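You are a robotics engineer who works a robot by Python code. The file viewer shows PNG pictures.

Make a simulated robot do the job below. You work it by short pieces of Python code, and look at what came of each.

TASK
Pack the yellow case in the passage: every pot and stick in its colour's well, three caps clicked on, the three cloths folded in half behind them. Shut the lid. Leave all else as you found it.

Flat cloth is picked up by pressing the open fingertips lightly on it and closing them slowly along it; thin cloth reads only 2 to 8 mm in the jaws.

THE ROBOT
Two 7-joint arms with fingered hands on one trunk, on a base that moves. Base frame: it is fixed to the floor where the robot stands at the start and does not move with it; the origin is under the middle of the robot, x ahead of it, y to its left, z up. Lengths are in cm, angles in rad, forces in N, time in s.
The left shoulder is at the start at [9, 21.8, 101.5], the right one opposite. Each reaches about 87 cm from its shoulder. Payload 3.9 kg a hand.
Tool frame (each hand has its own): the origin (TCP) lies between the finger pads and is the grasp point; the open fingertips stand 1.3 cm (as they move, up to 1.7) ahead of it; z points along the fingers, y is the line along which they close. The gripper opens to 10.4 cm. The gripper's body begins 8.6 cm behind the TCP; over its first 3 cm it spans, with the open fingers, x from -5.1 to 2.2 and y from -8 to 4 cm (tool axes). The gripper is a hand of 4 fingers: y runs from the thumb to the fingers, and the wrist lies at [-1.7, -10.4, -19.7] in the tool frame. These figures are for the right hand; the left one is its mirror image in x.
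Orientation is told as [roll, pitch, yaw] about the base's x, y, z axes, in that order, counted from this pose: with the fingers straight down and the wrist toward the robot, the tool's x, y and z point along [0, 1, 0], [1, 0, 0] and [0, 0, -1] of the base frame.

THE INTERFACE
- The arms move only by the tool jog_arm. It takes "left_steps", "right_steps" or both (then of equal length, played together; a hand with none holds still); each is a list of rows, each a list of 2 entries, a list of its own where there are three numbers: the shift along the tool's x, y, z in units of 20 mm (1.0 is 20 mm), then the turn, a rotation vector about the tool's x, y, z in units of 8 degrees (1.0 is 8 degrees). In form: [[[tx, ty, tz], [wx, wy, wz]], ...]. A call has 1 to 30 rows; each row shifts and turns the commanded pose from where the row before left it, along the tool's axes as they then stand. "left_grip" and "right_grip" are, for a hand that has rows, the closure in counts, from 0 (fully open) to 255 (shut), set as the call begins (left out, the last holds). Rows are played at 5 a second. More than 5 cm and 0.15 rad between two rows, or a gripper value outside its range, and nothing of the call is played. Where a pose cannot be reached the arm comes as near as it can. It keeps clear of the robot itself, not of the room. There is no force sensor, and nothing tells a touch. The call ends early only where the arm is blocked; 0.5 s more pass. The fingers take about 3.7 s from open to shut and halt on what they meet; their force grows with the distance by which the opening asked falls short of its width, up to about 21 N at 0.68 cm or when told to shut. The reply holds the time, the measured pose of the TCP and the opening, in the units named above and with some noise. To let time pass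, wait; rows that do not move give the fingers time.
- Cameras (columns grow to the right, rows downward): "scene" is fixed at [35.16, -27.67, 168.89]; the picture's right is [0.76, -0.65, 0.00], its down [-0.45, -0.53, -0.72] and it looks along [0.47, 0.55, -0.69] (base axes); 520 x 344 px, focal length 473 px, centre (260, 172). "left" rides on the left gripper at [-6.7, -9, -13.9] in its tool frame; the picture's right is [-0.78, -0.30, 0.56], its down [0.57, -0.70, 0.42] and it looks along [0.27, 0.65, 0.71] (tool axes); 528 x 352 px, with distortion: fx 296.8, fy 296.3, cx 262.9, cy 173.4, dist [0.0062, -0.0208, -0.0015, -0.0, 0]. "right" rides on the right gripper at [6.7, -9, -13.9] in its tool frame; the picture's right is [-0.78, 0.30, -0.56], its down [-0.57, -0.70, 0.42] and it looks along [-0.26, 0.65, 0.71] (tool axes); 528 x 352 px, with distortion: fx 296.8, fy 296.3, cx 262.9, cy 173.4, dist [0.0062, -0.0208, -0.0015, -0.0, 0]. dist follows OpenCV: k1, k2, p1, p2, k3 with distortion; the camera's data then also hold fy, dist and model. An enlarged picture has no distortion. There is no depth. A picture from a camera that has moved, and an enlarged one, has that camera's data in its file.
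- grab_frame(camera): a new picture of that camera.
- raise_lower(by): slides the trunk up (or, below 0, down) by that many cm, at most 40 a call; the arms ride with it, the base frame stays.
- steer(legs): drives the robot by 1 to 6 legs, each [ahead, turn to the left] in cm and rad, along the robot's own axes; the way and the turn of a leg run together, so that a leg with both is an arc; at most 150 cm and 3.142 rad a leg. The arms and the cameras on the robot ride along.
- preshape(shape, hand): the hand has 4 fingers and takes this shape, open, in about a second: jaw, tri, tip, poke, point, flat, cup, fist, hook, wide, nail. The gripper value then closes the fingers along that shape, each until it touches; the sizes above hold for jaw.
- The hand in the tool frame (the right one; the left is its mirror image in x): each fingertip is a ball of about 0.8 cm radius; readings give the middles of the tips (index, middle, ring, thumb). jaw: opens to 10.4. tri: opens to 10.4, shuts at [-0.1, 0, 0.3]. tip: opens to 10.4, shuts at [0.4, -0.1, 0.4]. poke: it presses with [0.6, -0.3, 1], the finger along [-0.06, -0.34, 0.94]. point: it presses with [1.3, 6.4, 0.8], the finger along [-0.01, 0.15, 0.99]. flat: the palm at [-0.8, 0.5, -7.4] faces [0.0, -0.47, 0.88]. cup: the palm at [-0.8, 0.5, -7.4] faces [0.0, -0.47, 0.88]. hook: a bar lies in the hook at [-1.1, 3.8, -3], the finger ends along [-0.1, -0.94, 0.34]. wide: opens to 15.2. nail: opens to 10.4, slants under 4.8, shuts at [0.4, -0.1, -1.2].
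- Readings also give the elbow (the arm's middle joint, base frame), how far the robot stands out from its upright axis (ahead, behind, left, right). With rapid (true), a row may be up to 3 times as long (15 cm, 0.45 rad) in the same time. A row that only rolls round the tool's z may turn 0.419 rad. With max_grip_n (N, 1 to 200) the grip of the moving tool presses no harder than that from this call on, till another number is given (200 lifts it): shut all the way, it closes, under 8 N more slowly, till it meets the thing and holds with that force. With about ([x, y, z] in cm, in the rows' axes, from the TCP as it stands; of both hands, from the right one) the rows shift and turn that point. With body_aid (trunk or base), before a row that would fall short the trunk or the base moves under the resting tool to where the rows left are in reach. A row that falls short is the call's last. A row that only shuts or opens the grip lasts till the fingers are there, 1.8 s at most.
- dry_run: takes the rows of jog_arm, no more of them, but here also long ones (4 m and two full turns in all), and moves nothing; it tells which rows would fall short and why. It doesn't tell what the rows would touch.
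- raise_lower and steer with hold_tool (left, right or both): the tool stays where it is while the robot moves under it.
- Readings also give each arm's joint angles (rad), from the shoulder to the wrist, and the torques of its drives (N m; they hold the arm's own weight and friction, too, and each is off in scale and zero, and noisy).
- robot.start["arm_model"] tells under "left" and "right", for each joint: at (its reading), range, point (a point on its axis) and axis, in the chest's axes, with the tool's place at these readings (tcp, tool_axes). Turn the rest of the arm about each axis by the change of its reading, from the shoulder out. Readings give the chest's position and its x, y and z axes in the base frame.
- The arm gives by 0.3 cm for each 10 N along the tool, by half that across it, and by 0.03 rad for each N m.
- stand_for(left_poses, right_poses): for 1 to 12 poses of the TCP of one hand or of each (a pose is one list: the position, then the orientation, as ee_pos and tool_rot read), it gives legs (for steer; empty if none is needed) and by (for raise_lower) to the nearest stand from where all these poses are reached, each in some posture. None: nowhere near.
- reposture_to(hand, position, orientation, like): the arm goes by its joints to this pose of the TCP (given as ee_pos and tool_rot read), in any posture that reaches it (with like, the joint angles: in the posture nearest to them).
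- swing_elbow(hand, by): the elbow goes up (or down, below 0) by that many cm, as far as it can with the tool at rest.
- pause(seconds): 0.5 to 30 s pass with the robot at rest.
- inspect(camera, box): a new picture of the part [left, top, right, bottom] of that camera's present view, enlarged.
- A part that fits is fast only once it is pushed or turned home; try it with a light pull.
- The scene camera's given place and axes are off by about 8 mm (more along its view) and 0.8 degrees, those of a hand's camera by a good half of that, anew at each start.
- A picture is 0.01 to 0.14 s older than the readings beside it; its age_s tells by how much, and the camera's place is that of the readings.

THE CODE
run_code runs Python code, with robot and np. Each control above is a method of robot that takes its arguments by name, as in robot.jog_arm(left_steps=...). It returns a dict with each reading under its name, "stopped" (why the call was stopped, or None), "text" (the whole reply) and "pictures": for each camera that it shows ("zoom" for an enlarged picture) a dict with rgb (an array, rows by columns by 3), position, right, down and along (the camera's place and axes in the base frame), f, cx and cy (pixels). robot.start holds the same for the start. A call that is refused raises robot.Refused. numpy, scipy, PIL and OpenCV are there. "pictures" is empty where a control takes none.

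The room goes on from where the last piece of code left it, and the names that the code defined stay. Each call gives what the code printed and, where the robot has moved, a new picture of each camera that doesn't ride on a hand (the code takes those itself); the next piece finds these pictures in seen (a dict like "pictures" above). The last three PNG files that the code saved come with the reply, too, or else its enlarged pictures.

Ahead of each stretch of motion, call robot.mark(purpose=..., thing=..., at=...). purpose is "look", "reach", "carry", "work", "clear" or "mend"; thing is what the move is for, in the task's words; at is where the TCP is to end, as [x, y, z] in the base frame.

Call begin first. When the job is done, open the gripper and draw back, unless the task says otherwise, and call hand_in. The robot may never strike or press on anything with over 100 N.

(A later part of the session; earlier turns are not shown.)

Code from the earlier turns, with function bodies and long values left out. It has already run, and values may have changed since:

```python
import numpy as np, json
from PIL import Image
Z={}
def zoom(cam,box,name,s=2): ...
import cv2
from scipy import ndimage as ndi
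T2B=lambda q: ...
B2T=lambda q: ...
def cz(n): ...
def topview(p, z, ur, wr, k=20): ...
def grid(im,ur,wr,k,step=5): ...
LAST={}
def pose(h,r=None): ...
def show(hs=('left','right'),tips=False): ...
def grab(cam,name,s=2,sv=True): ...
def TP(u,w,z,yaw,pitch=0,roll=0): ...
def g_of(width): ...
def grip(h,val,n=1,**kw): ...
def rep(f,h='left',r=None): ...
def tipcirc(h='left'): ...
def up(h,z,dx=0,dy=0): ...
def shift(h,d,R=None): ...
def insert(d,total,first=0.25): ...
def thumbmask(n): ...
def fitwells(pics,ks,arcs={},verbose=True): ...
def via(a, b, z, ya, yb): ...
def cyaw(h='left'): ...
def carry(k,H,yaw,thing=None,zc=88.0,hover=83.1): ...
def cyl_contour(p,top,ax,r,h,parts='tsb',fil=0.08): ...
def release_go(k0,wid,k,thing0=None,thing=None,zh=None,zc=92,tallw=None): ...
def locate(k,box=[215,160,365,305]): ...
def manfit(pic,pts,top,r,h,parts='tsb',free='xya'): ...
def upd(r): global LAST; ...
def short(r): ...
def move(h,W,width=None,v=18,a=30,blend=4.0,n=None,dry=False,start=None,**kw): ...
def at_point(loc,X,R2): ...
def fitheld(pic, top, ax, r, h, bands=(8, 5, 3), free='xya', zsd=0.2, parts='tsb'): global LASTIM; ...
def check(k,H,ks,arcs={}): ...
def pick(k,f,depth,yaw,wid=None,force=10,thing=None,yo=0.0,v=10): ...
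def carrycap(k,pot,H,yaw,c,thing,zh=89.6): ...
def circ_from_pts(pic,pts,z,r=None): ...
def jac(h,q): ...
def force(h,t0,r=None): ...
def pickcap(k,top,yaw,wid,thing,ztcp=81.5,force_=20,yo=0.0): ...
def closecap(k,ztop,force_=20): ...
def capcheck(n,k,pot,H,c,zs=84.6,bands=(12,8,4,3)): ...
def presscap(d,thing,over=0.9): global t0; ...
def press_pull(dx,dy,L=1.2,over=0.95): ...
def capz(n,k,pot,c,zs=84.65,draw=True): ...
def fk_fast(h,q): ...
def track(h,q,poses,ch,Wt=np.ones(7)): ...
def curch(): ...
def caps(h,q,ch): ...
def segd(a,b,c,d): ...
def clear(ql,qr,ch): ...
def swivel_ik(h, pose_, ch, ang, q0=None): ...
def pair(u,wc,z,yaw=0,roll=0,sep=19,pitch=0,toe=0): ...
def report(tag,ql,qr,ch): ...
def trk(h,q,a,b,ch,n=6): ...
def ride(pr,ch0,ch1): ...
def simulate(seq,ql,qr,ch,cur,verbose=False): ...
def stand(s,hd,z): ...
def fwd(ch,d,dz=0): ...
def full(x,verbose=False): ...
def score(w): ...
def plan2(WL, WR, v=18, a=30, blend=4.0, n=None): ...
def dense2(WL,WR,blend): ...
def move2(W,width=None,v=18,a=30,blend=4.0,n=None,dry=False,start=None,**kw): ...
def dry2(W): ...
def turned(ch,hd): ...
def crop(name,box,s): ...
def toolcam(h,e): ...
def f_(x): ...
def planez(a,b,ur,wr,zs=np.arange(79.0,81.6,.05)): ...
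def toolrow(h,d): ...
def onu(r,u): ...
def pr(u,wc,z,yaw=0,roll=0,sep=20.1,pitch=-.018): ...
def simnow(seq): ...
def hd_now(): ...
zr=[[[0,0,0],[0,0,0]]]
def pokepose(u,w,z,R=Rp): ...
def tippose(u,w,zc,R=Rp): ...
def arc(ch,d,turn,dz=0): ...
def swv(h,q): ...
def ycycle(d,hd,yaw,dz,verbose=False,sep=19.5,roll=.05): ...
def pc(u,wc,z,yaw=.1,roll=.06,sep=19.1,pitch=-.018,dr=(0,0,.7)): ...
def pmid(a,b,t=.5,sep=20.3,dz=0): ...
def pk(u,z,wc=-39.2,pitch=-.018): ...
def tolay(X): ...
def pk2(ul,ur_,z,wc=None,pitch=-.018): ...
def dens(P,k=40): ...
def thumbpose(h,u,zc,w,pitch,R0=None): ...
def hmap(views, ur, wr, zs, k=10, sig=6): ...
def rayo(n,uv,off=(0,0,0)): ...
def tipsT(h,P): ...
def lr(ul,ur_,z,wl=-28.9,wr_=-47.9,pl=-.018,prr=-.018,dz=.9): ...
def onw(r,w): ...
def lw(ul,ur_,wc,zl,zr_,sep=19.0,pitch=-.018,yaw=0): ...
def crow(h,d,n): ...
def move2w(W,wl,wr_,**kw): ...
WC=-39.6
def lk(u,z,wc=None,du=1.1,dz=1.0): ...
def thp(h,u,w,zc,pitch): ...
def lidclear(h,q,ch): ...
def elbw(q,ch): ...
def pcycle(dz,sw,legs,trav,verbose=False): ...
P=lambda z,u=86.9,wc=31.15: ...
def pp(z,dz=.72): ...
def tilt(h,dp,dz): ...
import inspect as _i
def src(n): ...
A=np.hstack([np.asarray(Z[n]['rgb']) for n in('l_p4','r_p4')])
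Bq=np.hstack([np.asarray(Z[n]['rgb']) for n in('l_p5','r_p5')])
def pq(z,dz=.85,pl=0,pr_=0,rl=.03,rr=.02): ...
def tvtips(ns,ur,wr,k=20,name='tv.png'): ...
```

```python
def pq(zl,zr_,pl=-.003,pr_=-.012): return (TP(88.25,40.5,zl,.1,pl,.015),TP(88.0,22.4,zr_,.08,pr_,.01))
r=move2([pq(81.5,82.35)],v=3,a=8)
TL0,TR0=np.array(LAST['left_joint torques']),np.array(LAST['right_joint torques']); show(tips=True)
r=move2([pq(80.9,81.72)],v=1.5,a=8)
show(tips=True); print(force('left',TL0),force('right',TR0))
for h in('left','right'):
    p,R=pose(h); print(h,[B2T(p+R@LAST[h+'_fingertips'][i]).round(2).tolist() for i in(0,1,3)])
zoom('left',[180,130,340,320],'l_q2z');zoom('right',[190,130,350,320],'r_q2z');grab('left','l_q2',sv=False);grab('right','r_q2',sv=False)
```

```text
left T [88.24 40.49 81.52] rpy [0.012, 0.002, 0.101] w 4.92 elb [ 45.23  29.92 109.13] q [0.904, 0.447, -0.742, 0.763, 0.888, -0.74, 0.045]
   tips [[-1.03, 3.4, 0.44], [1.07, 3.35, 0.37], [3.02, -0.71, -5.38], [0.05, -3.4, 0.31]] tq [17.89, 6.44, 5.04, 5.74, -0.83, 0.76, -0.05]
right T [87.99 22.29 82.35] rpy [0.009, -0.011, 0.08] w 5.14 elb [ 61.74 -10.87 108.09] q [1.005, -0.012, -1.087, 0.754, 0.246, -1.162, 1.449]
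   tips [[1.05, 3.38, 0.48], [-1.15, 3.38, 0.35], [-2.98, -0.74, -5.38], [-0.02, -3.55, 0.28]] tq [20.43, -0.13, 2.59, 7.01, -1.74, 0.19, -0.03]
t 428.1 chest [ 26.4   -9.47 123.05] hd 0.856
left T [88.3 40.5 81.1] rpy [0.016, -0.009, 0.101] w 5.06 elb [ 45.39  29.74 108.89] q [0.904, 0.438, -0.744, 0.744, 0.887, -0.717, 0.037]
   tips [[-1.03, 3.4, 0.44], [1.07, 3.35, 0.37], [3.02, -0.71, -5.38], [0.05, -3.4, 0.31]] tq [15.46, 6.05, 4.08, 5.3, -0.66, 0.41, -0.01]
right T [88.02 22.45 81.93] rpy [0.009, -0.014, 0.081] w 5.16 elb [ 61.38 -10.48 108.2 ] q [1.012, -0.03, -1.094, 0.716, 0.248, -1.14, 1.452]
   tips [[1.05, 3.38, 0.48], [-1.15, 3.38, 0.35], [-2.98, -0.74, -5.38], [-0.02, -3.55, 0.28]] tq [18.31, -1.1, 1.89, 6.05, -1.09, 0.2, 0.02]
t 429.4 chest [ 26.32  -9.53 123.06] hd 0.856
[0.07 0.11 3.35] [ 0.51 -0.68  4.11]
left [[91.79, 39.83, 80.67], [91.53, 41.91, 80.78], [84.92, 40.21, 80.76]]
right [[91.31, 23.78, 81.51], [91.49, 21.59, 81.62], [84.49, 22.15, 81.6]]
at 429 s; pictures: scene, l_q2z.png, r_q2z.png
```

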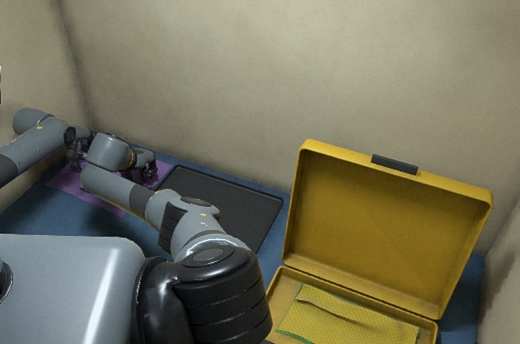

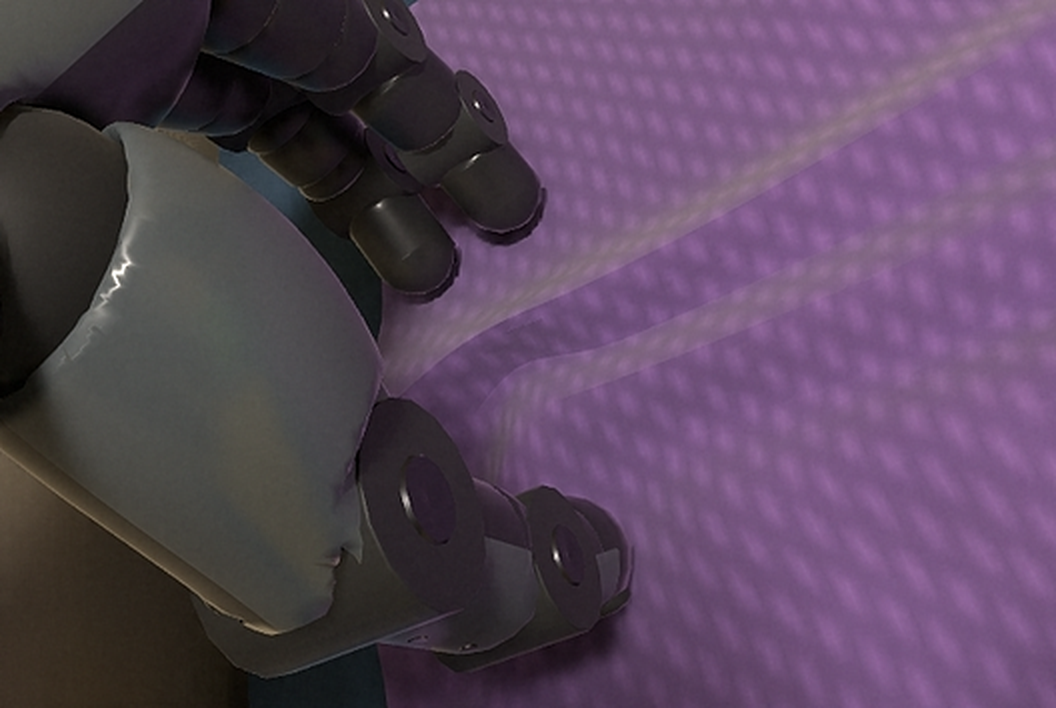

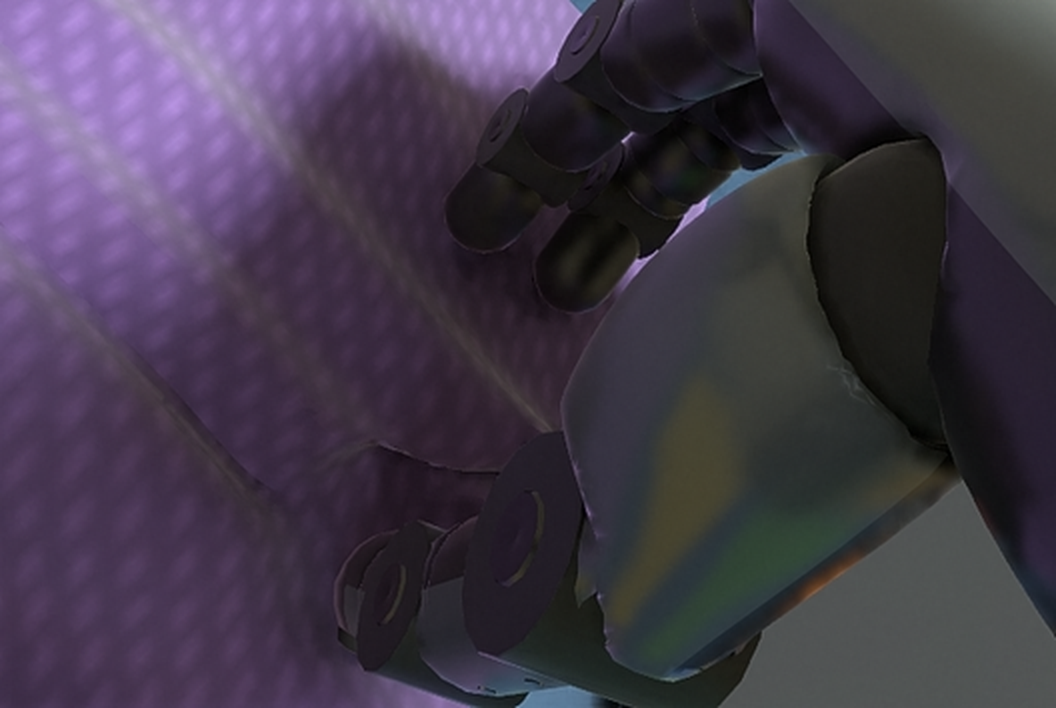

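```python
grab('scene','s_q2',sv=False)
def flow(a,b,z,pts,half=1.6,rng=3.0,k=20):
    out=[]
    for u,w in pts:
        A=topview(cz(a),z,(u-half,u+half),(w-half,w+half),k).astype(np.float32).mean(2)
        Bq=topview(cz(b),z,(u-half-rng,u+half+rng),(w-half-1,w+half+1),k).astype(np.float32).mean(2)
        R=cv2.matchTemplate(Bq,A,cv2.TM_CCOEFF_NORMED); y,x=np.unravel_index(R.argmax(),R.shape)
        out.append((round(rng-y/k,2),round(1-x/k,2),round(float(R.max()),2)))
    return out
def edgeu(n,z,w,u0,u1,k=20):
    im=topview(cz(n),z,(u0,u1),(w-.4,w+.4),k).astype(float).mean(1); s=ndi.gaussian_filter1d((im[:,0]-im[:,1])/(im.sum(1)+1),1.5); g=np.abs(np.gradient(s)); return round(u1-g.argmax()/k,2)
r=upd(robot.jog_arm(left_steps=zr*5,right_steps=zr*5,left_grip=g_of(3.2),right_grip=g_of(3.2),max_grip_n=7))
show(tips=True); print(force('left',TL0),force('right',TR0))
grab('left','l_q3');grab('right','r_q3');grab('scene','s_q3',sv=False)
for s in('2','3'):
    print('far L',edgeu('l_q'+s,79.8,40,95,100.3),'far R',edgeu('r_q'+s,80.7,24,95,100.8),'near',[edgeu('s_q'+s,79.9,w,74,82) for w in(42,32,22)])
```

```text
left T [88.17 40.5  81.05] rpy [0.014, -0.005, 0.102] w 3.12 elb [ 45.39  29.74 108.89] q [0.904, 0.438, -0.744, 0.744, 0.888, -0.721, 0.037]
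   tips [[-0.85, 1.98, 0.28], [1.14, 1.85, 0.3], [3.02, -0.69, -5.72], [-0.01, -2.27, 0.26]] tq [16.51, 5.78, 4.49, 5.08, -0.74, 0.66, -0.08]
right T [87.94 22.49 81.85] rpy [0.009, -0.013, 0.082] w 2.84 elb [ 61.43 -10.35 108.2 ] q [1.012, -0.031, -1.094, 0.71, 0.25, -1.136, 1.452]
   tips [[0.82, 1.94, 0.26], [-1.1, 1.87, 0.15], [-3.03, -0.65, -5.91], [0.01, -1.97, 0.13]] tq [18.34, -0.58, 1.81, 5.62, -1.2, 0.09, 0.03]
t 430.9 chest [ 26.29  -9.53 123.05] hd 0.856
[-1.21 -0.23  3.05] [-0.12 -0.22  4.11]
far L 99.05 far R 98.85 near [np.float64(77.5), np.float64(77.1), np.float64(76.5)]
far L 97.75 far R 97.9 near [np.float64(78.55), np.float64(77.85), np.float64(76.85)]
at 431 s; pictures: scene, l_q3.png, r_q3.png
```

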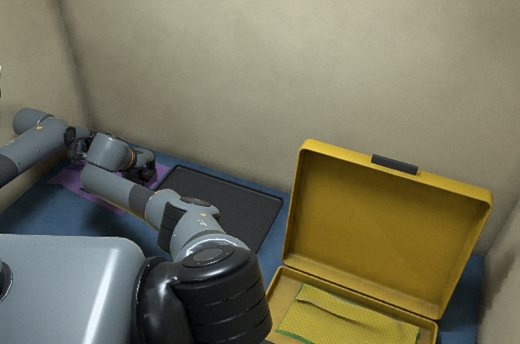

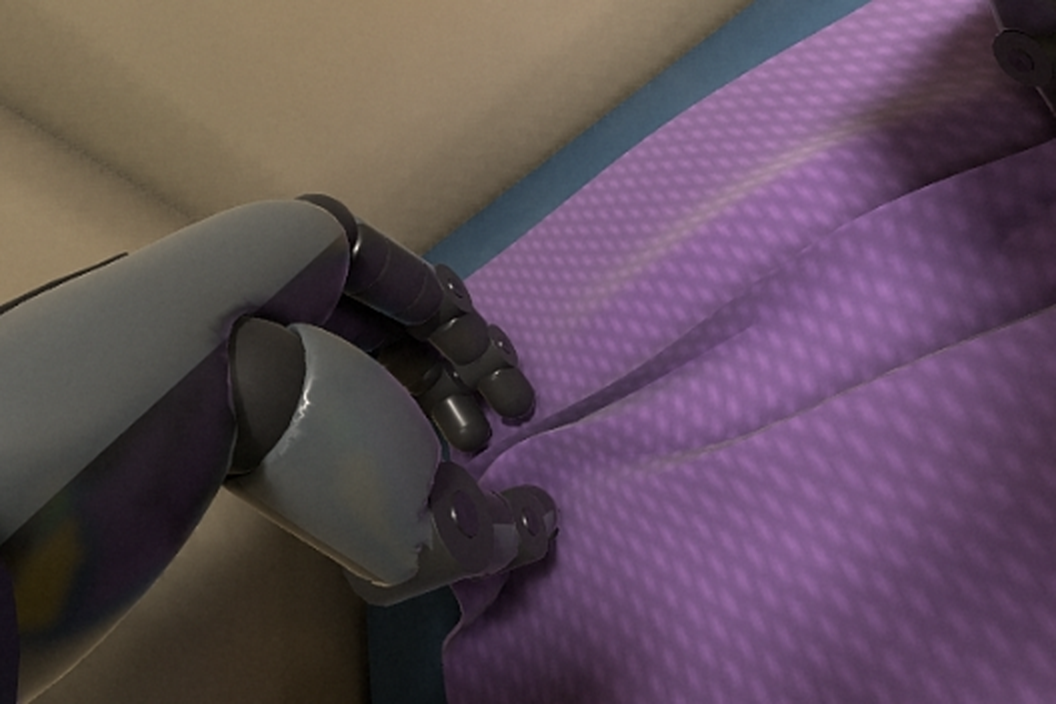

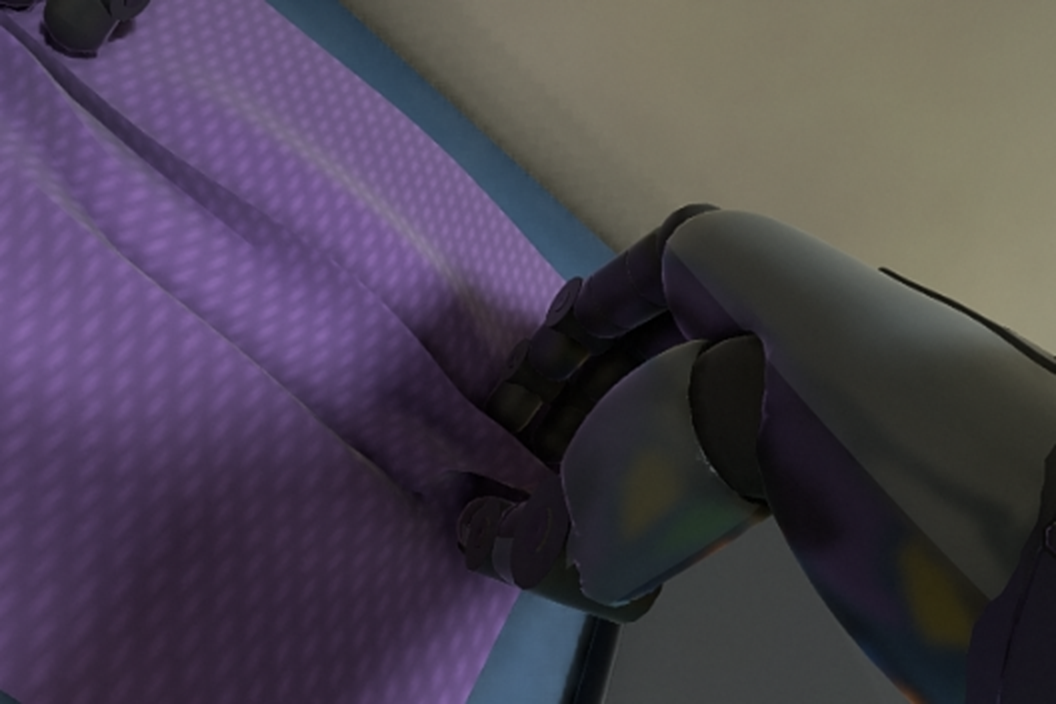

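```python
r=upd(robot.jog_arm(left_steps=zr*8,right_steps=zr*8,left_grip=255,right_grip=255,max_grip_n=7))
show(tips=True); print(force('left',TL0),force('right',TR0))
grab('left','l_q4',sv=False);grab('right','r_q4',sv=False);grab('scene','s_q4',sv=False)
zoom('left',[180,130,340,320],'l_q4z');zoom('right',[190,130,350,320],'r_q4z')
for s in('4',):
    print('far L',edgeu('l_q'+s,79.8,40,95,100.3),'far R',edgeu('r_q'+s,80.7,24,95,100.8),'near',[edgeu('s_q'+s,79.9,w,74,82) for w in(42,32,22)])
```

```text
left T [88.33 40.44 81.09] rpy [0.014, -0.011, 0.102] w 0.68 elb [ 45.39  29.74 108.89] q [0.902, 0.438, -0.744, 0.745, 0.888, -0.717, 0.037]
   tips [[-0.73, 0.96, 0.4], [1.07, 0.75, 0.24], [3.02, -0.53, -6.38], [-0.05, -1.02, 0.14]] tq [15.19, 7.06, 3.8, 4.73, -0.79, 0.37, -0.13]
right T [88.03 22.48 81.87] rpy [0.01, -0.014, 0.081] w 1.28 elb [ 61.43 -10.35 108.2 ] q [1.012, -0.031, -1.094, 0.71, 0.248, -1.136, 1.454]
   tips [[0.79, 1.09, 0.33], [-1.04, 1.06, 0.22], [-3.08, -0.38, -6.33], [0.01, -0.96, 0.1]] tq [17.56, -0.39, 1.93, 5.89, -0.85, -0.08, -0.08]
t 433.4 chest [ 26.36  -9.53 123.06] hd 0.856
[ 0.2  -1.11  3.76] [1.02 0.65 4.62]
far L 97.45 far R 97.75 near [np.float64(79.35), np.float64(78.45), np.float64(77.9)]
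at 434 s; pictures: scene, l_q4z.png, r_q4z.png
```

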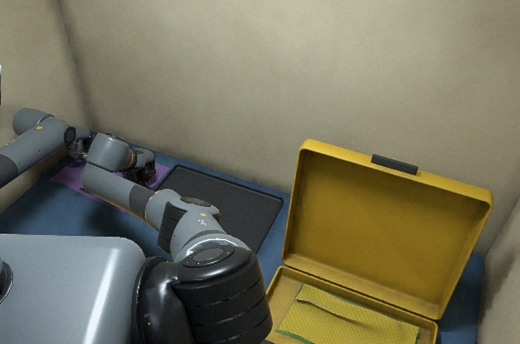

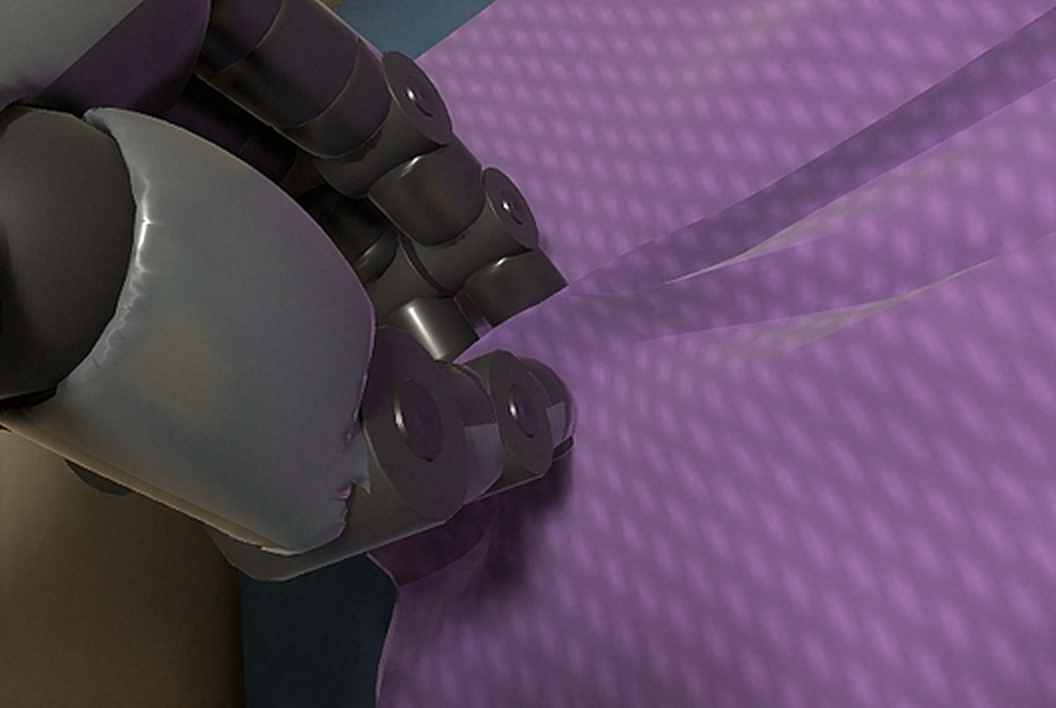

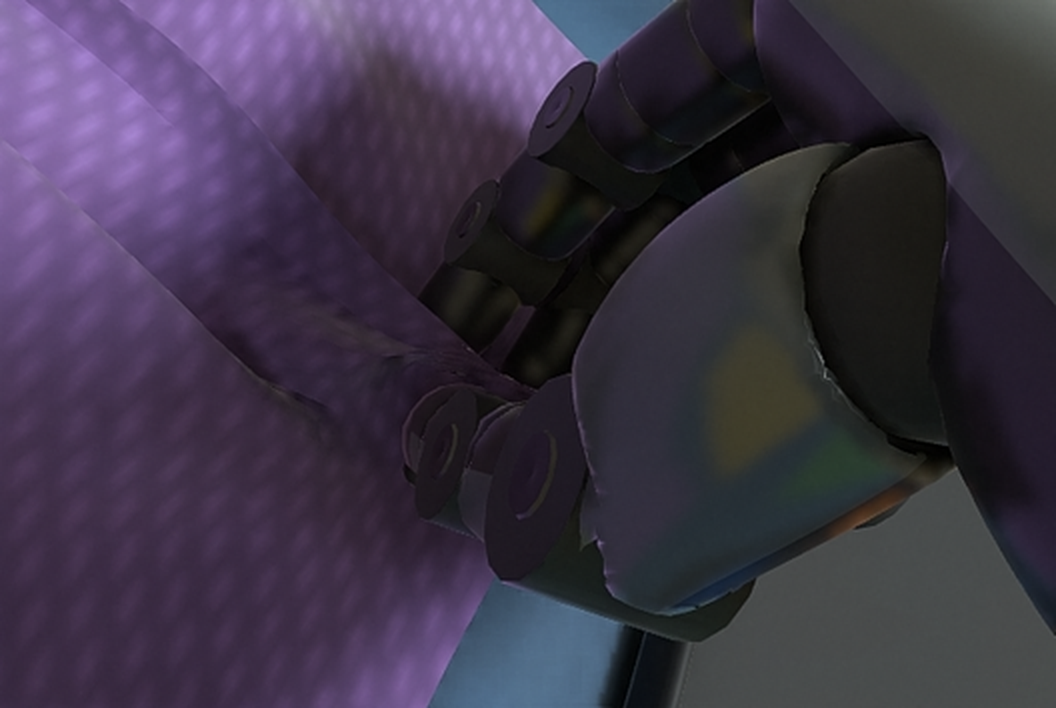

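```python
r=upd(robot.jog_arm(left_steps=zr*4,right_steps=zr*4,left_grip=255,right_grip=255,max_grip_n=200))
show(tips=True)
zoom('left',[180,130,340,320],'l_q5z');zoom('right',[190,130,350,320],'r_q5z')
```

```text
left T [88.25 40.45 81.1 ] rpy [0.014, -0.007, 0.101] w 0.12 elb [ 45.28  29.76 108.89] q [0.902, 0.44, -0.744, 0.745, 0.888, -0.719, 0.037]
   tips [[-0.67, 0.85, 0.46], [1.07, 0.5, 0.4], [3.02, -0.53, -6.38], [-0.05, -1.02, 0.14]] tq [15.33, 6.68, 3.93, 4.92, -0.85, 0.35, -0.09]
right T [88.02 22.48 81.93] rpy [0.01, -0.014, 0.082] w 0.62 elb [ 61.43 -10.35 108.2 ] q [1.012, -0.031, -1.094, 0.712, 0.248, -1.136, 1.454]
   tips [[0.84, 0.89, 0.42], [-1.11, 0.8, 0.3], [-3.0, -0.32, -6.61], [0.01, -0.9, 0.14]] tq [17.13, -0.28, 1.83, 5.9, -0.85, 0.01, -0.06]
t 434.8 chest [ 26.31  -9.55 123.06] hd 0.856
at 435 s; pictures: scene, l_q5z.png, r_q5z.png
```

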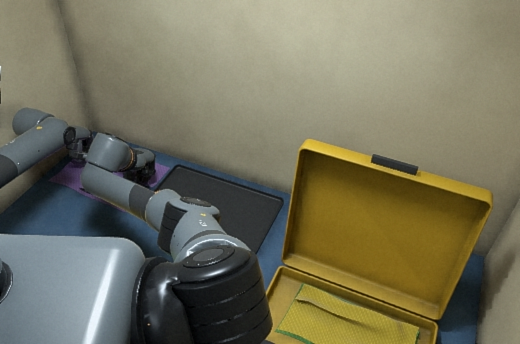

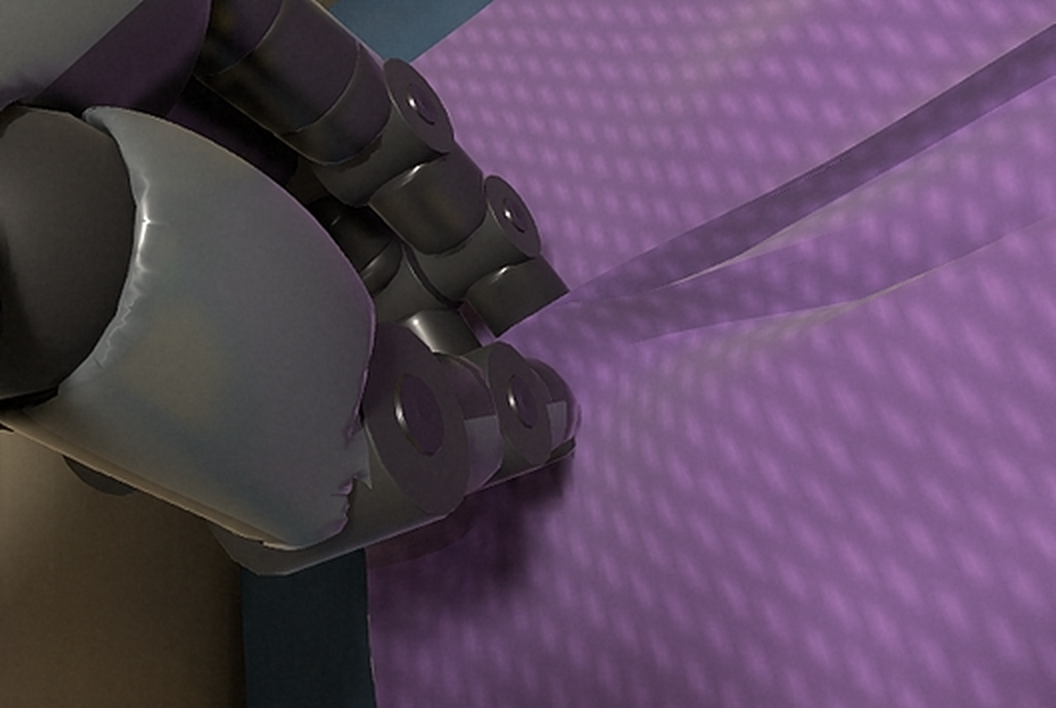

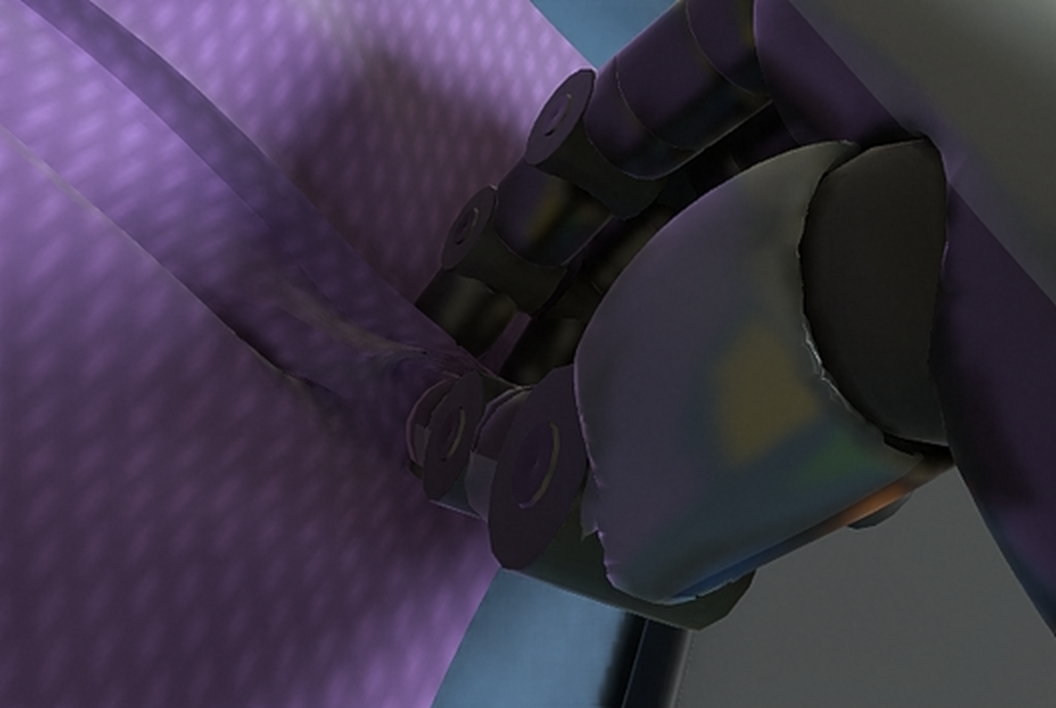

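```python
robot.mark(purpose='carry',thing='purple cloth',at=[float(x) for x in T2B([87.5,31.3,86.5])])
r=move2([(shift('left',[-.7,-.15,5.2]),shift('right',[-.7,-.15,5.2]))],v=4,a=6)
show(tips=True)
grab('left','l_q6');grab('right','r_q6');zoom('scene',[30,110,200,222],'s_q6')
```

```text
left T [87.53 40.39 86.1 ] rpy [0.014, -0.007, 0.101] w 0.06 elb [ 42.77  32.8  109.4 ] q [0.86, 0.569, -0.737, 1.014, 0.853, -0.85, 0.161]
   tips [[-0.67, 0.85, 0.46], [1.03, 0.39, 0.32], [3.02, -0.53, -6.38], [0.02, -0.86, 0.22]] tq [17.42, 6.89, 6.62, 5.55, -0.96, 0.72, -0.07]
right T [87.34 22.32 86.96] rpy [0.009, -0.01, 0.081] w 0.48 elb [ 63.01 -12.36 108.2 ] q [1.0, 0.051, -1.023, 0.946, 0.234, -1.309, 1.415]
   tips [[0.84, 0.89, 0.42], [-1.11, 0.8, 0.3], [-3.0, -0.32, -6.61], [0.01, -0.9, 0.14]] tq [20.74, 0.07, 2.98, 7.08, -1.87, 0.23, 0.02]
t 437.4 chest [ 26.42  -9.46 123.07] hd 0.856
at 437 s; pictures: scene, l_q6.png, r_q6.png, s_q6.png
```

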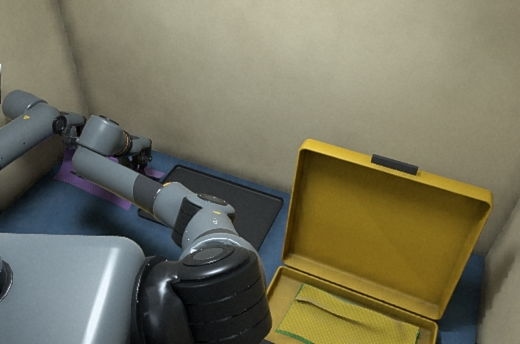

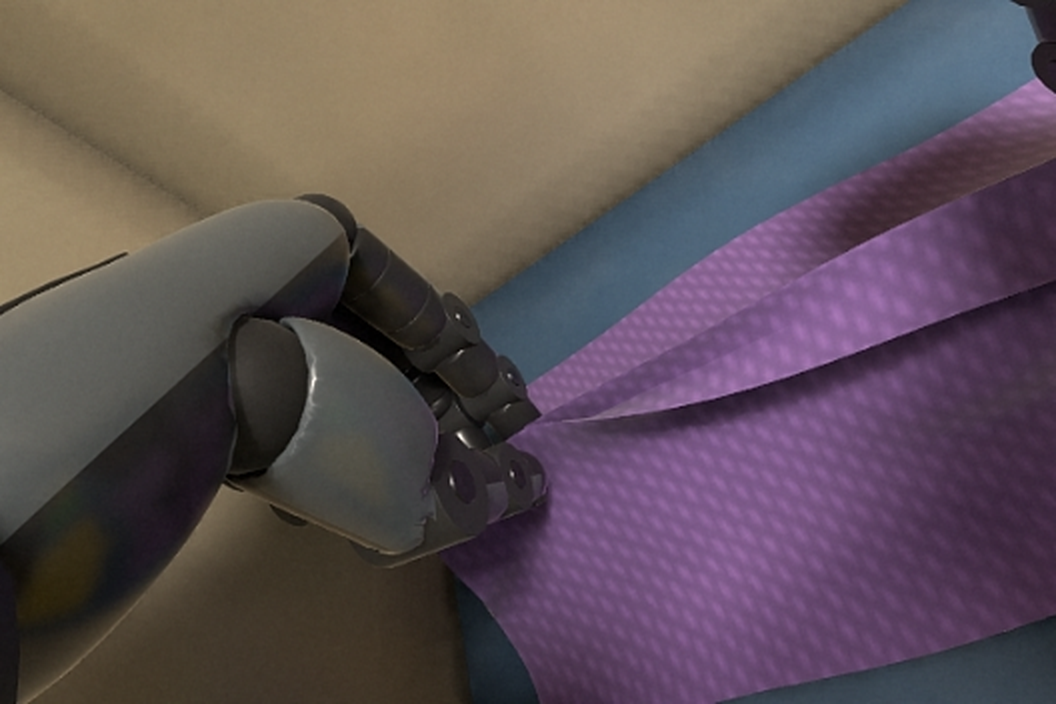

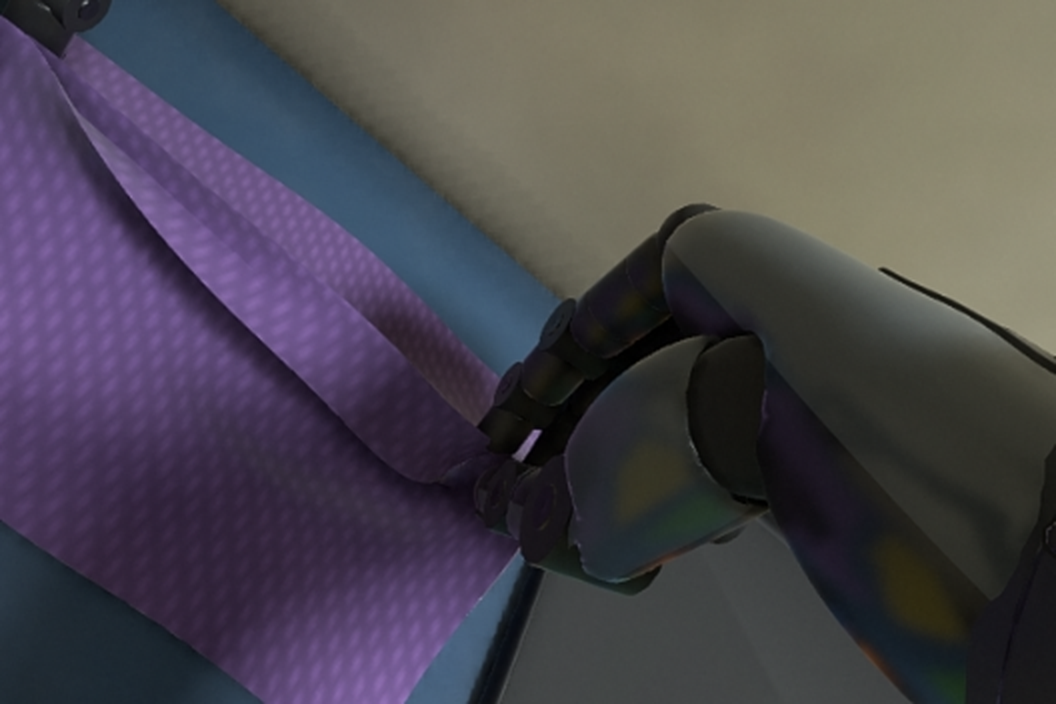

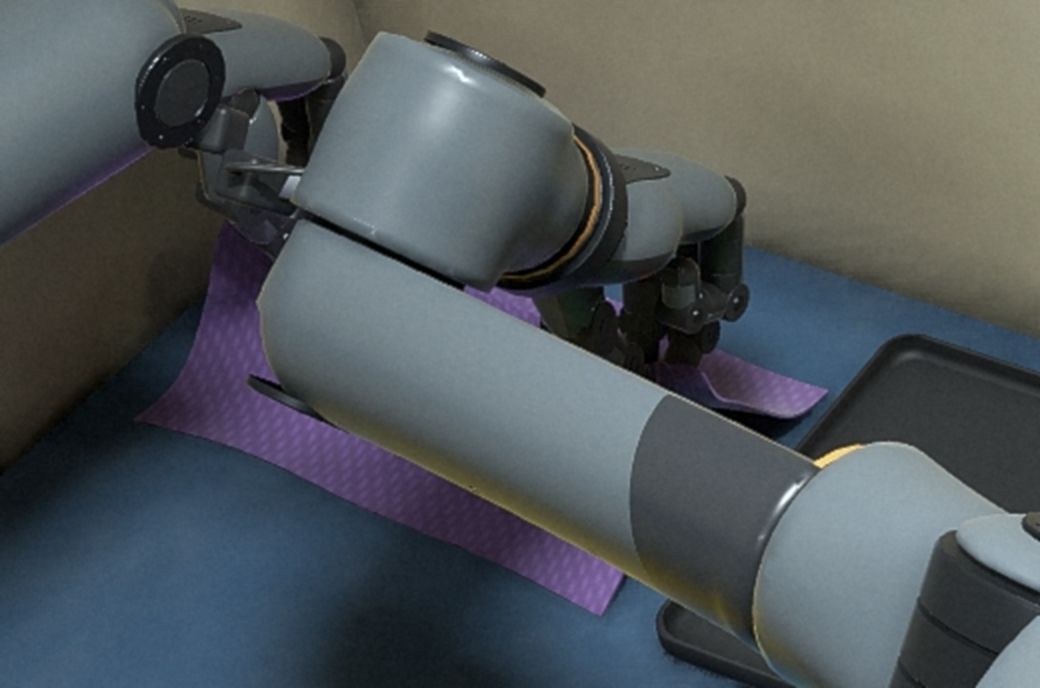

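```python
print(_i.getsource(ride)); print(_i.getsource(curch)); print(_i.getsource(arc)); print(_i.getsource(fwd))
SEP=18.2
ch=curch()
chA=fwd(arc(ch,-7,-.6),-9.5)
print(chA)
cur=(pose('left'),pose('right'))
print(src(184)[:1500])
```

```text
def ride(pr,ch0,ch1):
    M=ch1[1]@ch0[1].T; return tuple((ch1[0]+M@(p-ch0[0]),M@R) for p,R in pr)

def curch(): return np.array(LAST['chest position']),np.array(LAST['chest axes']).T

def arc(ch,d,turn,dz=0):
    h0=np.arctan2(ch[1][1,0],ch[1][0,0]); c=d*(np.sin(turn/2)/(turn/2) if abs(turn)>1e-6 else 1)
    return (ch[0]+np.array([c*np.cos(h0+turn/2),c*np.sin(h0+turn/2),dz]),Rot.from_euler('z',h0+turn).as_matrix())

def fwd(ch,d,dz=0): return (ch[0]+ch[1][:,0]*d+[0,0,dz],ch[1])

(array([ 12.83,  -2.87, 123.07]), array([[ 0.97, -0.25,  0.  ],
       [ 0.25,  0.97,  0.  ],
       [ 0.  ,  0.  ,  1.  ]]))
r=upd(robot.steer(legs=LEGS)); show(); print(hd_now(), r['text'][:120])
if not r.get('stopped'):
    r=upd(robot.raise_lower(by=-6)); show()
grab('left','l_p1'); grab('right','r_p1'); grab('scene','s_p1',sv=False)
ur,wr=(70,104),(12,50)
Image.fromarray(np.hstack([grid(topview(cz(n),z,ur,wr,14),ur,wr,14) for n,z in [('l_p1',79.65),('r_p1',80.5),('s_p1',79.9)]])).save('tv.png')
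at 437 s; pictures: none, as the robot has not moved
```

```python
trav=ride(lw(63,63.0,-4,94,94.85,sep=SEP),chA,ch)
up=pc(84.5,30.6,93.5,yaw=.1,roll=.02,sep=SEP,pitch=-.01,dr=(-.1,0,.85))
m1=pmid(up,trav,.33,SEP);m2=pmid(up,trav,.66,SEP)
simnow([('up',up),('m1',m1),('m2',m2),('trav',trav)])
Wt=[up,m1,m2,trav]
print(move2(Wt,v=11,a=12,dry=True)['text'][:200])
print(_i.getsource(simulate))
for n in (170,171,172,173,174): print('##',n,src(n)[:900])
```

```text
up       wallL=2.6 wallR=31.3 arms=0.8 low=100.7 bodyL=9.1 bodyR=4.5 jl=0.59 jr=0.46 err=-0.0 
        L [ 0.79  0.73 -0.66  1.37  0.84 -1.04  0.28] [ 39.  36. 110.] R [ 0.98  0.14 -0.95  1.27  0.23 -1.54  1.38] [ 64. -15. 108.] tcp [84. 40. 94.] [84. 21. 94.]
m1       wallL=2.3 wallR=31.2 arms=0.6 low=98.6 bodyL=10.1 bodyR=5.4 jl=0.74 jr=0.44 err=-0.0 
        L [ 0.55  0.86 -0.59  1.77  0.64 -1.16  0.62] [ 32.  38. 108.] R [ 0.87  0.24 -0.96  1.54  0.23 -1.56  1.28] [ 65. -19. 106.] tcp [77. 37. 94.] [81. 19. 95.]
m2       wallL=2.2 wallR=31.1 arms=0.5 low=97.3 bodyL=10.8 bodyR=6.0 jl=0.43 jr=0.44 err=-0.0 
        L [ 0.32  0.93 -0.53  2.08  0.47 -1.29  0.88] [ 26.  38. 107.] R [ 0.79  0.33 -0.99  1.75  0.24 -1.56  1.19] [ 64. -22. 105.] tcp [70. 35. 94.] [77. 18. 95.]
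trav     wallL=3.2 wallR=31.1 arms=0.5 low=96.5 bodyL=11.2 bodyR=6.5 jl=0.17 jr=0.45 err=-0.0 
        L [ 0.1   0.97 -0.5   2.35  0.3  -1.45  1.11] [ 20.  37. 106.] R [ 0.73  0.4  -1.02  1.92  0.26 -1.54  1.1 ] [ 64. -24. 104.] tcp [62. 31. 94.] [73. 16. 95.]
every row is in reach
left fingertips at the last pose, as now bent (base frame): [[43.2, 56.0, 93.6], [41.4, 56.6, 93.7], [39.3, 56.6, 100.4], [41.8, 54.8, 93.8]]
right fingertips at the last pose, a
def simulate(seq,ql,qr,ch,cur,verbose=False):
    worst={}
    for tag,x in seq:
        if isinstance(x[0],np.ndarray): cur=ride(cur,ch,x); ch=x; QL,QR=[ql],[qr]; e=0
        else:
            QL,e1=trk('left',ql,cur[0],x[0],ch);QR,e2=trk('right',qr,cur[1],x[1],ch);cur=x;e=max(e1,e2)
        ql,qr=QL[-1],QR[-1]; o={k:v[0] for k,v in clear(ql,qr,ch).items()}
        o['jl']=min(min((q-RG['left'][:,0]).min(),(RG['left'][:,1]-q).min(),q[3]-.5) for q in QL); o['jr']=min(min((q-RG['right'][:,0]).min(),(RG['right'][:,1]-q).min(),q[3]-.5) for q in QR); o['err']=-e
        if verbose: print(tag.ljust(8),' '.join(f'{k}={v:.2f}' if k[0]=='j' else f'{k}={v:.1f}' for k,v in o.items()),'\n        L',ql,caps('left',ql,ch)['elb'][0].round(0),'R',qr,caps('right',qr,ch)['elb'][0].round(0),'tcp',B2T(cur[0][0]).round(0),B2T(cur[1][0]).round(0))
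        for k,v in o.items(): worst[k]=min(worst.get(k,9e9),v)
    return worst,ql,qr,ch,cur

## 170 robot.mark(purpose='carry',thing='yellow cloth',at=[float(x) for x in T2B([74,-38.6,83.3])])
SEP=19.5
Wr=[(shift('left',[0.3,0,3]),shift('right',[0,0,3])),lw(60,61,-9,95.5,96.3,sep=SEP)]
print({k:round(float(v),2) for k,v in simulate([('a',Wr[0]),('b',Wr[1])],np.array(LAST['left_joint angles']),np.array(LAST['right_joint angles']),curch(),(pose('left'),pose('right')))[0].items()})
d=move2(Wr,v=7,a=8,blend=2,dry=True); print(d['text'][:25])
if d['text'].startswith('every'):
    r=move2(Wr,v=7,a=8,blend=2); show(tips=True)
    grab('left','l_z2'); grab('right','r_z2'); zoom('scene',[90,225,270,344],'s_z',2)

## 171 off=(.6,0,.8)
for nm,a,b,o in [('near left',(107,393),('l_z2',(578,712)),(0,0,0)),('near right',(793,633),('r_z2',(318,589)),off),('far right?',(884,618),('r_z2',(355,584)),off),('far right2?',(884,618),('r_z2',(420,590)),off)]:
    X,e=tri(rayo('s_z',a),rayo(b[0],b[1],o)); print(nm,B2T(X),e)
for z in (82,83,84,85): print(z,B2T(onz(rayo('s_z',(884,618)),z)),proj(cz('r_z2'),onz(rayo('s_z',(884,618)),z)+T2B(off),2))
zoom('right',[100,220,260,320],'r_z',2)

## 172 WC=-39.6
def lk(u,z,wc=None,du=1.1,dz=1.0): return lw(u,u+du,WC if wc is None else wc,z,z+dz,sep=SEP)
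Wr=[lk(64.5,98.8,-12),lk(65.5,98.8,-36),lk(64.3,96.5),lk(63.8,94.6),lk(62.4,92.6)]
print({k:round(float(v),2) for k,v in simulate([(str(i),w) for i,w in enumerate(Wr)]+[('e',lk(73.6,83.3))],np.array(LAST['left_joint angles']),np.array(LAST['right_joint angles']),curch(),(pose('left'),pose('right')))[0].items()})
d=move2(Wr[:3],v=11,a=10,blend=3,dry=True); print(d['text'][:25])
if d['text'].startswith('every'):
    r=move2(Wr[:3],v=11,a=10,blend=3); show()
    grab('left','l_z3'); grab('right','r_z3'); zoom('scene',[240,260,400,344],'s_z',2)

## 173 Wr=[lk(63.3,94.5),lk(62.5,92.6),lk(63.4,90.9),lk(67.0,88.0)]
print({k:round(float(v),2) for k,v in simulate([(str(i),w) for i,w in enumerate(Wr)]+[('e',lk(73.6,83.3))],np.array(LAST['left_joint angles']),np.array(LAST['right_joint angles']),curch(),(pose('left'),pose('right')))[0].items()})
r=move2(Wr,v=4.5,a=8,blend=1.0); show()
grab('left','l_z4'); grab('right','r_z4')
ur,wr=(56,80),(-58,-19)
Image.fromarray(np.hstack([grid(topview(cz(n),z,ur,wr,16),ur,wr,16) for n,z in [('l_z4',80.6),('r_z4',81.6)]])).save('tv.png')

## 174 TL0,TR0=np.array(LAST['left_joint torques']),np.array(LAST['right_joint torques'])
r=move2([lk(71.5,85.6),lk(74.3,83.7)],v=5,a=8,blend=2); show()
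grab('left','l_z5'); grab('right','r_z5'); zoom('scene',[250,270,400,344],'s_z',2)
at 437 s; pictures: scene
```

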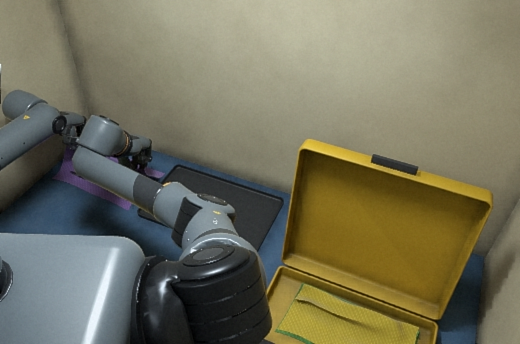

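```python
ch2=fwd(ch,0,6); chB=arc(ch2,-7,-.6); chC=fwd(chB,-9.5)
def lk(u,z,wc=None,du=.7,dz=.95): return lw(u,u+du,WC if wc is None else wc,z,z+dz,sep=SEP)
trav=ride(lk(66,97.5,-7,du=.1),chC,ch2)
up=pc(85,30.6,95.5,yaw=.12,roll=.02,sep=SEP,pitch=-.01,dr=(-.1,0,.85))
m1=pmid(up,trav,.33,SEP);m2=pmid(up,trav,.66,SEP)
w=simnow([('raise',ch2),('up',up),('m1',m1),('m2',m2),('trav',trav),('arc/2',arc(ch2,-3.5,-.3)),('arc',chB),('back',chC),('c1',lk(65.5,98.8,-22)),('c2',lk(65.5,98.8,-36)),('c3',lk(64.3,96.5)),('c4',lk(62.5,92.6)),('c5',lk(74.3,84.2))])
print(w)
```

```text
raise    wallL=1.8 wallR=31.3 arms=0.4 low=104.0 bodyL=8.0 bodyR=3.8 jl=0.51 jr=0.45 err=0.0 
        L [ 0.86  0.57 -0.74  1.01  0.85 -0.85  0.16] [ 43.  33. 115.] R [ 1.    0.05 -1.02  0.95  0.23 -1.31  1.42] [ 63. -12. 114.] tcp [88. 40. 92.] [87. 22. 93.]
up       wallL=2.8 wallR=31.3 arms=0.9 low=105.8 bodyL=8.8 bodyR=4.4 jl=0.56 jr=0.47 err=-0.0 
        L [ 0.77  0.68 -0.69  1.28  0.79 -0.96  0.29] [ 39.  35. 115.] R [ 0.94  0.13 -0.99  1.2   0.22 -1.44  1.39] [ 64. -15. 113.] tcp [85. 40. 96.] [85. 21. 96.]
m1       wallL=3.7 wallR=31.2 arms=0.7 low=104.1 bodyL=9.6 bodyR=5.4 jl=0.85 jr=0.55 err=-0.0 
        L [ 0.56  0.78 -0.64  1.65  0.58 -1.09  0.62] [ 33.  37. 113.] R [ 0.85  0.25 -0.99  1.46  0.22 -1.45  1.27] [ 64. -19. 112.] tcp [79. 37. 96.] [82. 19. 97.]
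m2       wallL=3.7 wallR=31.1 arms=0.5 low=103.3 bodyL=10.1 bodyR=6.2 jl=0.57 jr=0.56 err=-0.0 
        L [ 0.38  0.83 -0.6   1.94  0.4  -1.25  0.88] [ 28.  37. 111.] R [ 0.78  0.35 -1.    1.66  0.25 -1.44  1.16] [ 65. -23. 111.] tcp [73. 34. 97.] [80. 17. 98.]
trav     wallL=4.6 wallR=30.5 arms=0.5 low=102.2 bodyL=10.3 bodyR=6.9 jl=0.33 jr=0.57 err=-0.0 
        L [ 0.22  0.84 -0.59  2.18  0.24 -1.43  1.09] [ 24.  36. 110.] R [ 0.73  0.44 -1.    1.83  0.29 -1.42  1.05] [ 65. -26. 110.] tcp [67. 31. 97.] [77. 16. 98.]
arc/2    wallL=6.8 wallR=19.1 arms=0.5 low=102.2 bodyL=10.3 bodyR=6.9 jl=0.33 jr=0.59 err=0.0 
        L [ 0.22  0.84 -0.59  2.18  0.24 -1.43  1.09] [ 34.  33. 110.] R [ 0.73  0.44 -1.    1.83  0.29 -1.42  1.05] [ 55. -37. 110.] tcp [73. 16. 97.] [79. -1. 98.]
arc      wallL=11.8 wallR=11.1 arms=0.5 low=102.2 bodyL=10.3 bodyR=6.9 jl=0.33 jr=0.59 err=0.0 
        L [ 0.22  0.84 -0.59  2.18  0.24 -1.43  1.09] [ 43.  28. 110.] R [ 0.73  0.44 -1.    1.83  0.29 -1.42  1.05] [ 42. -45. 110.] tcp [75.  0. 97.] [ 75. -18.  98.]
back     wallL=9.9 wallR=13.0 arms=0.5 low=102.2 bodyL=10.3 bodyR=6.9 jl=0.33 jr=0.59 err=0.0 
        L [ 0.22  0.84 -0.59  2.18  0.24 -1.43  1.09] [ 34.  30. 110.] R [ 0.73  0.44 -1.    1.83  0.29 -1.42  1.05] [ 33. -43. 110.] tcp [66.  2. 97.] [ 66. -16.  98.]
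c1       wallL=21.4 wallR=4.6 arms=0.5 low=100.2 bodyL=7.5 bodyR=9.5 jl=0.35 jr=0.55 err=-0.0 
        L [ 0.54  0.5  -0.86  1.97  0.12 -1.65  1.23] [ 41.  19. 108.] R [ 0.59  0.77 -0.78  1.96  0.49 -1.27  0.85] [ 27. -52. 113.] tcp [ 65. -13.  99.] [ 66. -31. 100.]
c2       wallL=29.9 wallR=-0.0 arms=0.5 low=102.4 bodyL=4.6 bodyR=11.0 jl=0.34 jr=0.55 err=-0.0 
        L [ 0.79  0.16 -0.99  1.55  0.1  -1.65  1.35] [ 44.   7. 110.] R [ 0.48  1.01 -0.6   1.88  0.75 -1.07  0.6 ] [ 22. -56. 116.] tcp [ 66. -27.  99.] [ 66. -45. 100.]
c3       wallL=30.0 wallR=-0.7 arms=0.5 low=102.6 bodyL=3.8 bodyR=11.3 jl=0.36 jr=0.64 err=-0.0 
        L [ 0.82  0.06 -1.04  1.41  0.08 -1.6   1.41] [ 43.   4. 110.] R [ 0.41  1.06 -0.57  1.84  0.79 -0.98  0.53] [ 20. -57. 116.] tcp [ 64. -30.  96.] [ 65. -49.  97.]
c4       wallL=29.9 wallR=-0.4 arms=0.5 low=101.2 bodyL=3.7 bodyR=11.3 jl=0.41 jr=0.67 err=-0.0 
        L [ 0.76  0.06 -1.11  1.39  0.04 -1.55  1.46] [ 42.   4. 109.] R [ 0.33  1.04 -0.59  1.84  0.71 -0.9   0.55] [ 18. -57. 115.] tcp [ 62. -30.  93.] [ 63. -49.  94.]
c5       wallL=30.1 wallR=7.3 arms=0.5 low=95.2 bodyL=2.0 bodyR=8.6 jl=0.05 jr=0.61 err=-0.0 
        L [ 0.99 -0.15 -1.14  0.55  0.21 -1.    1.42] [ 42.  -3. 114.] R [ 0.68  0.66 -0.79  1.11  0.77 -0.71  0.32] [ 30. -49. 113.] tcp [ 74. -30.  84.] [ 75. -49.  85.]
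{'wallL': np.float64(1.7770648705003635), 'wallR': np.float64(-0.6999530751582057), 'arms': np.float64(0.4124479301409121), 'low': np.float64(95.2139243730877), 'bodyL': np.float64(2.0240950736055634), 'bodyR': np.float64(3.777179701328789), 'jl': np.float64(0.05381073778257672), 'jr': np.float64(0.44599999999999995), 'err': np.float64(-0.0031842298884285827)}
at 437 s; pictures: none, as the robot has not moved
```

```python
print('swv now',swv('left',LAST['left_joint angles']),swv('right',LAST['right_joint angles']))
```

```text
swv now 0.9148800364138033 0.7561952114779642
at 437 s; pictures: none, as the robot has not moved
```

```python
for dz in (0,3,4.5,6):
    ch2=fwd(ch,0,dz); chB=arc(ch2,-7,-.6); chC=fwd(chB,-9.5)
    trav=ride(lk(66,97,-7,du=.1),chC,ch2); up=pc(85,30.6,94.5,yaw=.12,roll=.02,sep=SEP,pitch=-.01,dr=(-.1,0,.85))
    seq=[('raise',ch2),('up',up),('m1',pmid(up,trav,.33,SEP)),('m2',pmid(up,trav,.66,SEP)),('trav',trav),('arc/2',arc(ch2,-3.5,-.3)),('arc',chB),('back',chC)]
    w,ql,qr,c_,cu=simulate(seq,np.array(LAST['left_joint angles']),np.array(LAST['right_joint angles']),curch(),(pose('left'),pose('right')))
    w2,*_=simulate([('c1',lk(65.5,98.3,-22)),('c2',lk(65.5,98.3,-36)),('c3',lk(64.3,96.5)),('c4',lk(62.5,92.6)),('c5',lk(74.3,84.2))],ql,qr,c_,cu)
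    print(dz,{k:round(float(v),2) for k,v in w.items()},'\n  ',{k:round(float(v),2) for k,v in w2.items()},'swvR',round(swv('right',qr),2))
```

```text
0 {'wallL': 1.78, 'wallR': 11.56, 'arms': 0.41, 'low': 98.05, 'bodyL': 7.97, 'bodyR': 3.78, 'jl': 0.25, 'jr': 0.45, 'err': -0.0} 
   {'wallL': 20.97, 'wallR': 0.02, 'arms': 0.54, 'low': 95.22, 'bodyL': 3.36, 'bodyR': 8.86, 'jl': 0.23, 'jr': 0.48, 'err': -0.0} swvR 0.82
3 {'wallL': 1.78, 'wallR': 11.26, 'arms': 0.41, 'low': 100.21, 'bodyL': 7.97, 'bodyR': 3.78, 'jl': 0.29, 'jr': 0.45, 'err': -0.0} 
   {'wallL': 21.15, 'wallR': -0.5, 'arms': 0.54, 'low': 95.22, 'bodyL': 2.78, 'bodyR': 8.79, 'jl': 0.24, 'jr': 0.53, 'err': -0.0} swvR 0.84
4.5 {'wallL': 1.78, 'wallR': 11.16, 'arms': 0.41, 'low': 101.06, 'bodyL': 7.97, 'bodyR': 3.78, 'jl': 0.31, 'jr': 0.45, 'err': -0.0} 
   {'wallL': 21.28, 'wallR': -0.7, 'arms': 0.54, 'low': 95.22, 'bodyL': 2.43, 'bodyR': 8.73, 'jl': 0.16, 'jr': 0.54, 'err': -0.0} swvR 0.84
6 {'wallL': 1.78, 'wallR': 11.1, 'arms': 0.41, 'low': 101.91, 'bodyL': 7.97, 'bodyR': 3.78, 'jl': 0.34, 'jr': 0.45, 'err': -0.0} 
   {'wallL': 21.44, 'wallR': -0.85, 'arms': 0.54, 'low': 95.22, 'bodyL': 2.0, 'bodyR': 8.64, 'jl': 0.05, 'jr': 0.56, 'err': -0.0} swvR 0.85
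at 437 s; pictures: none, as the robot has not moved
```

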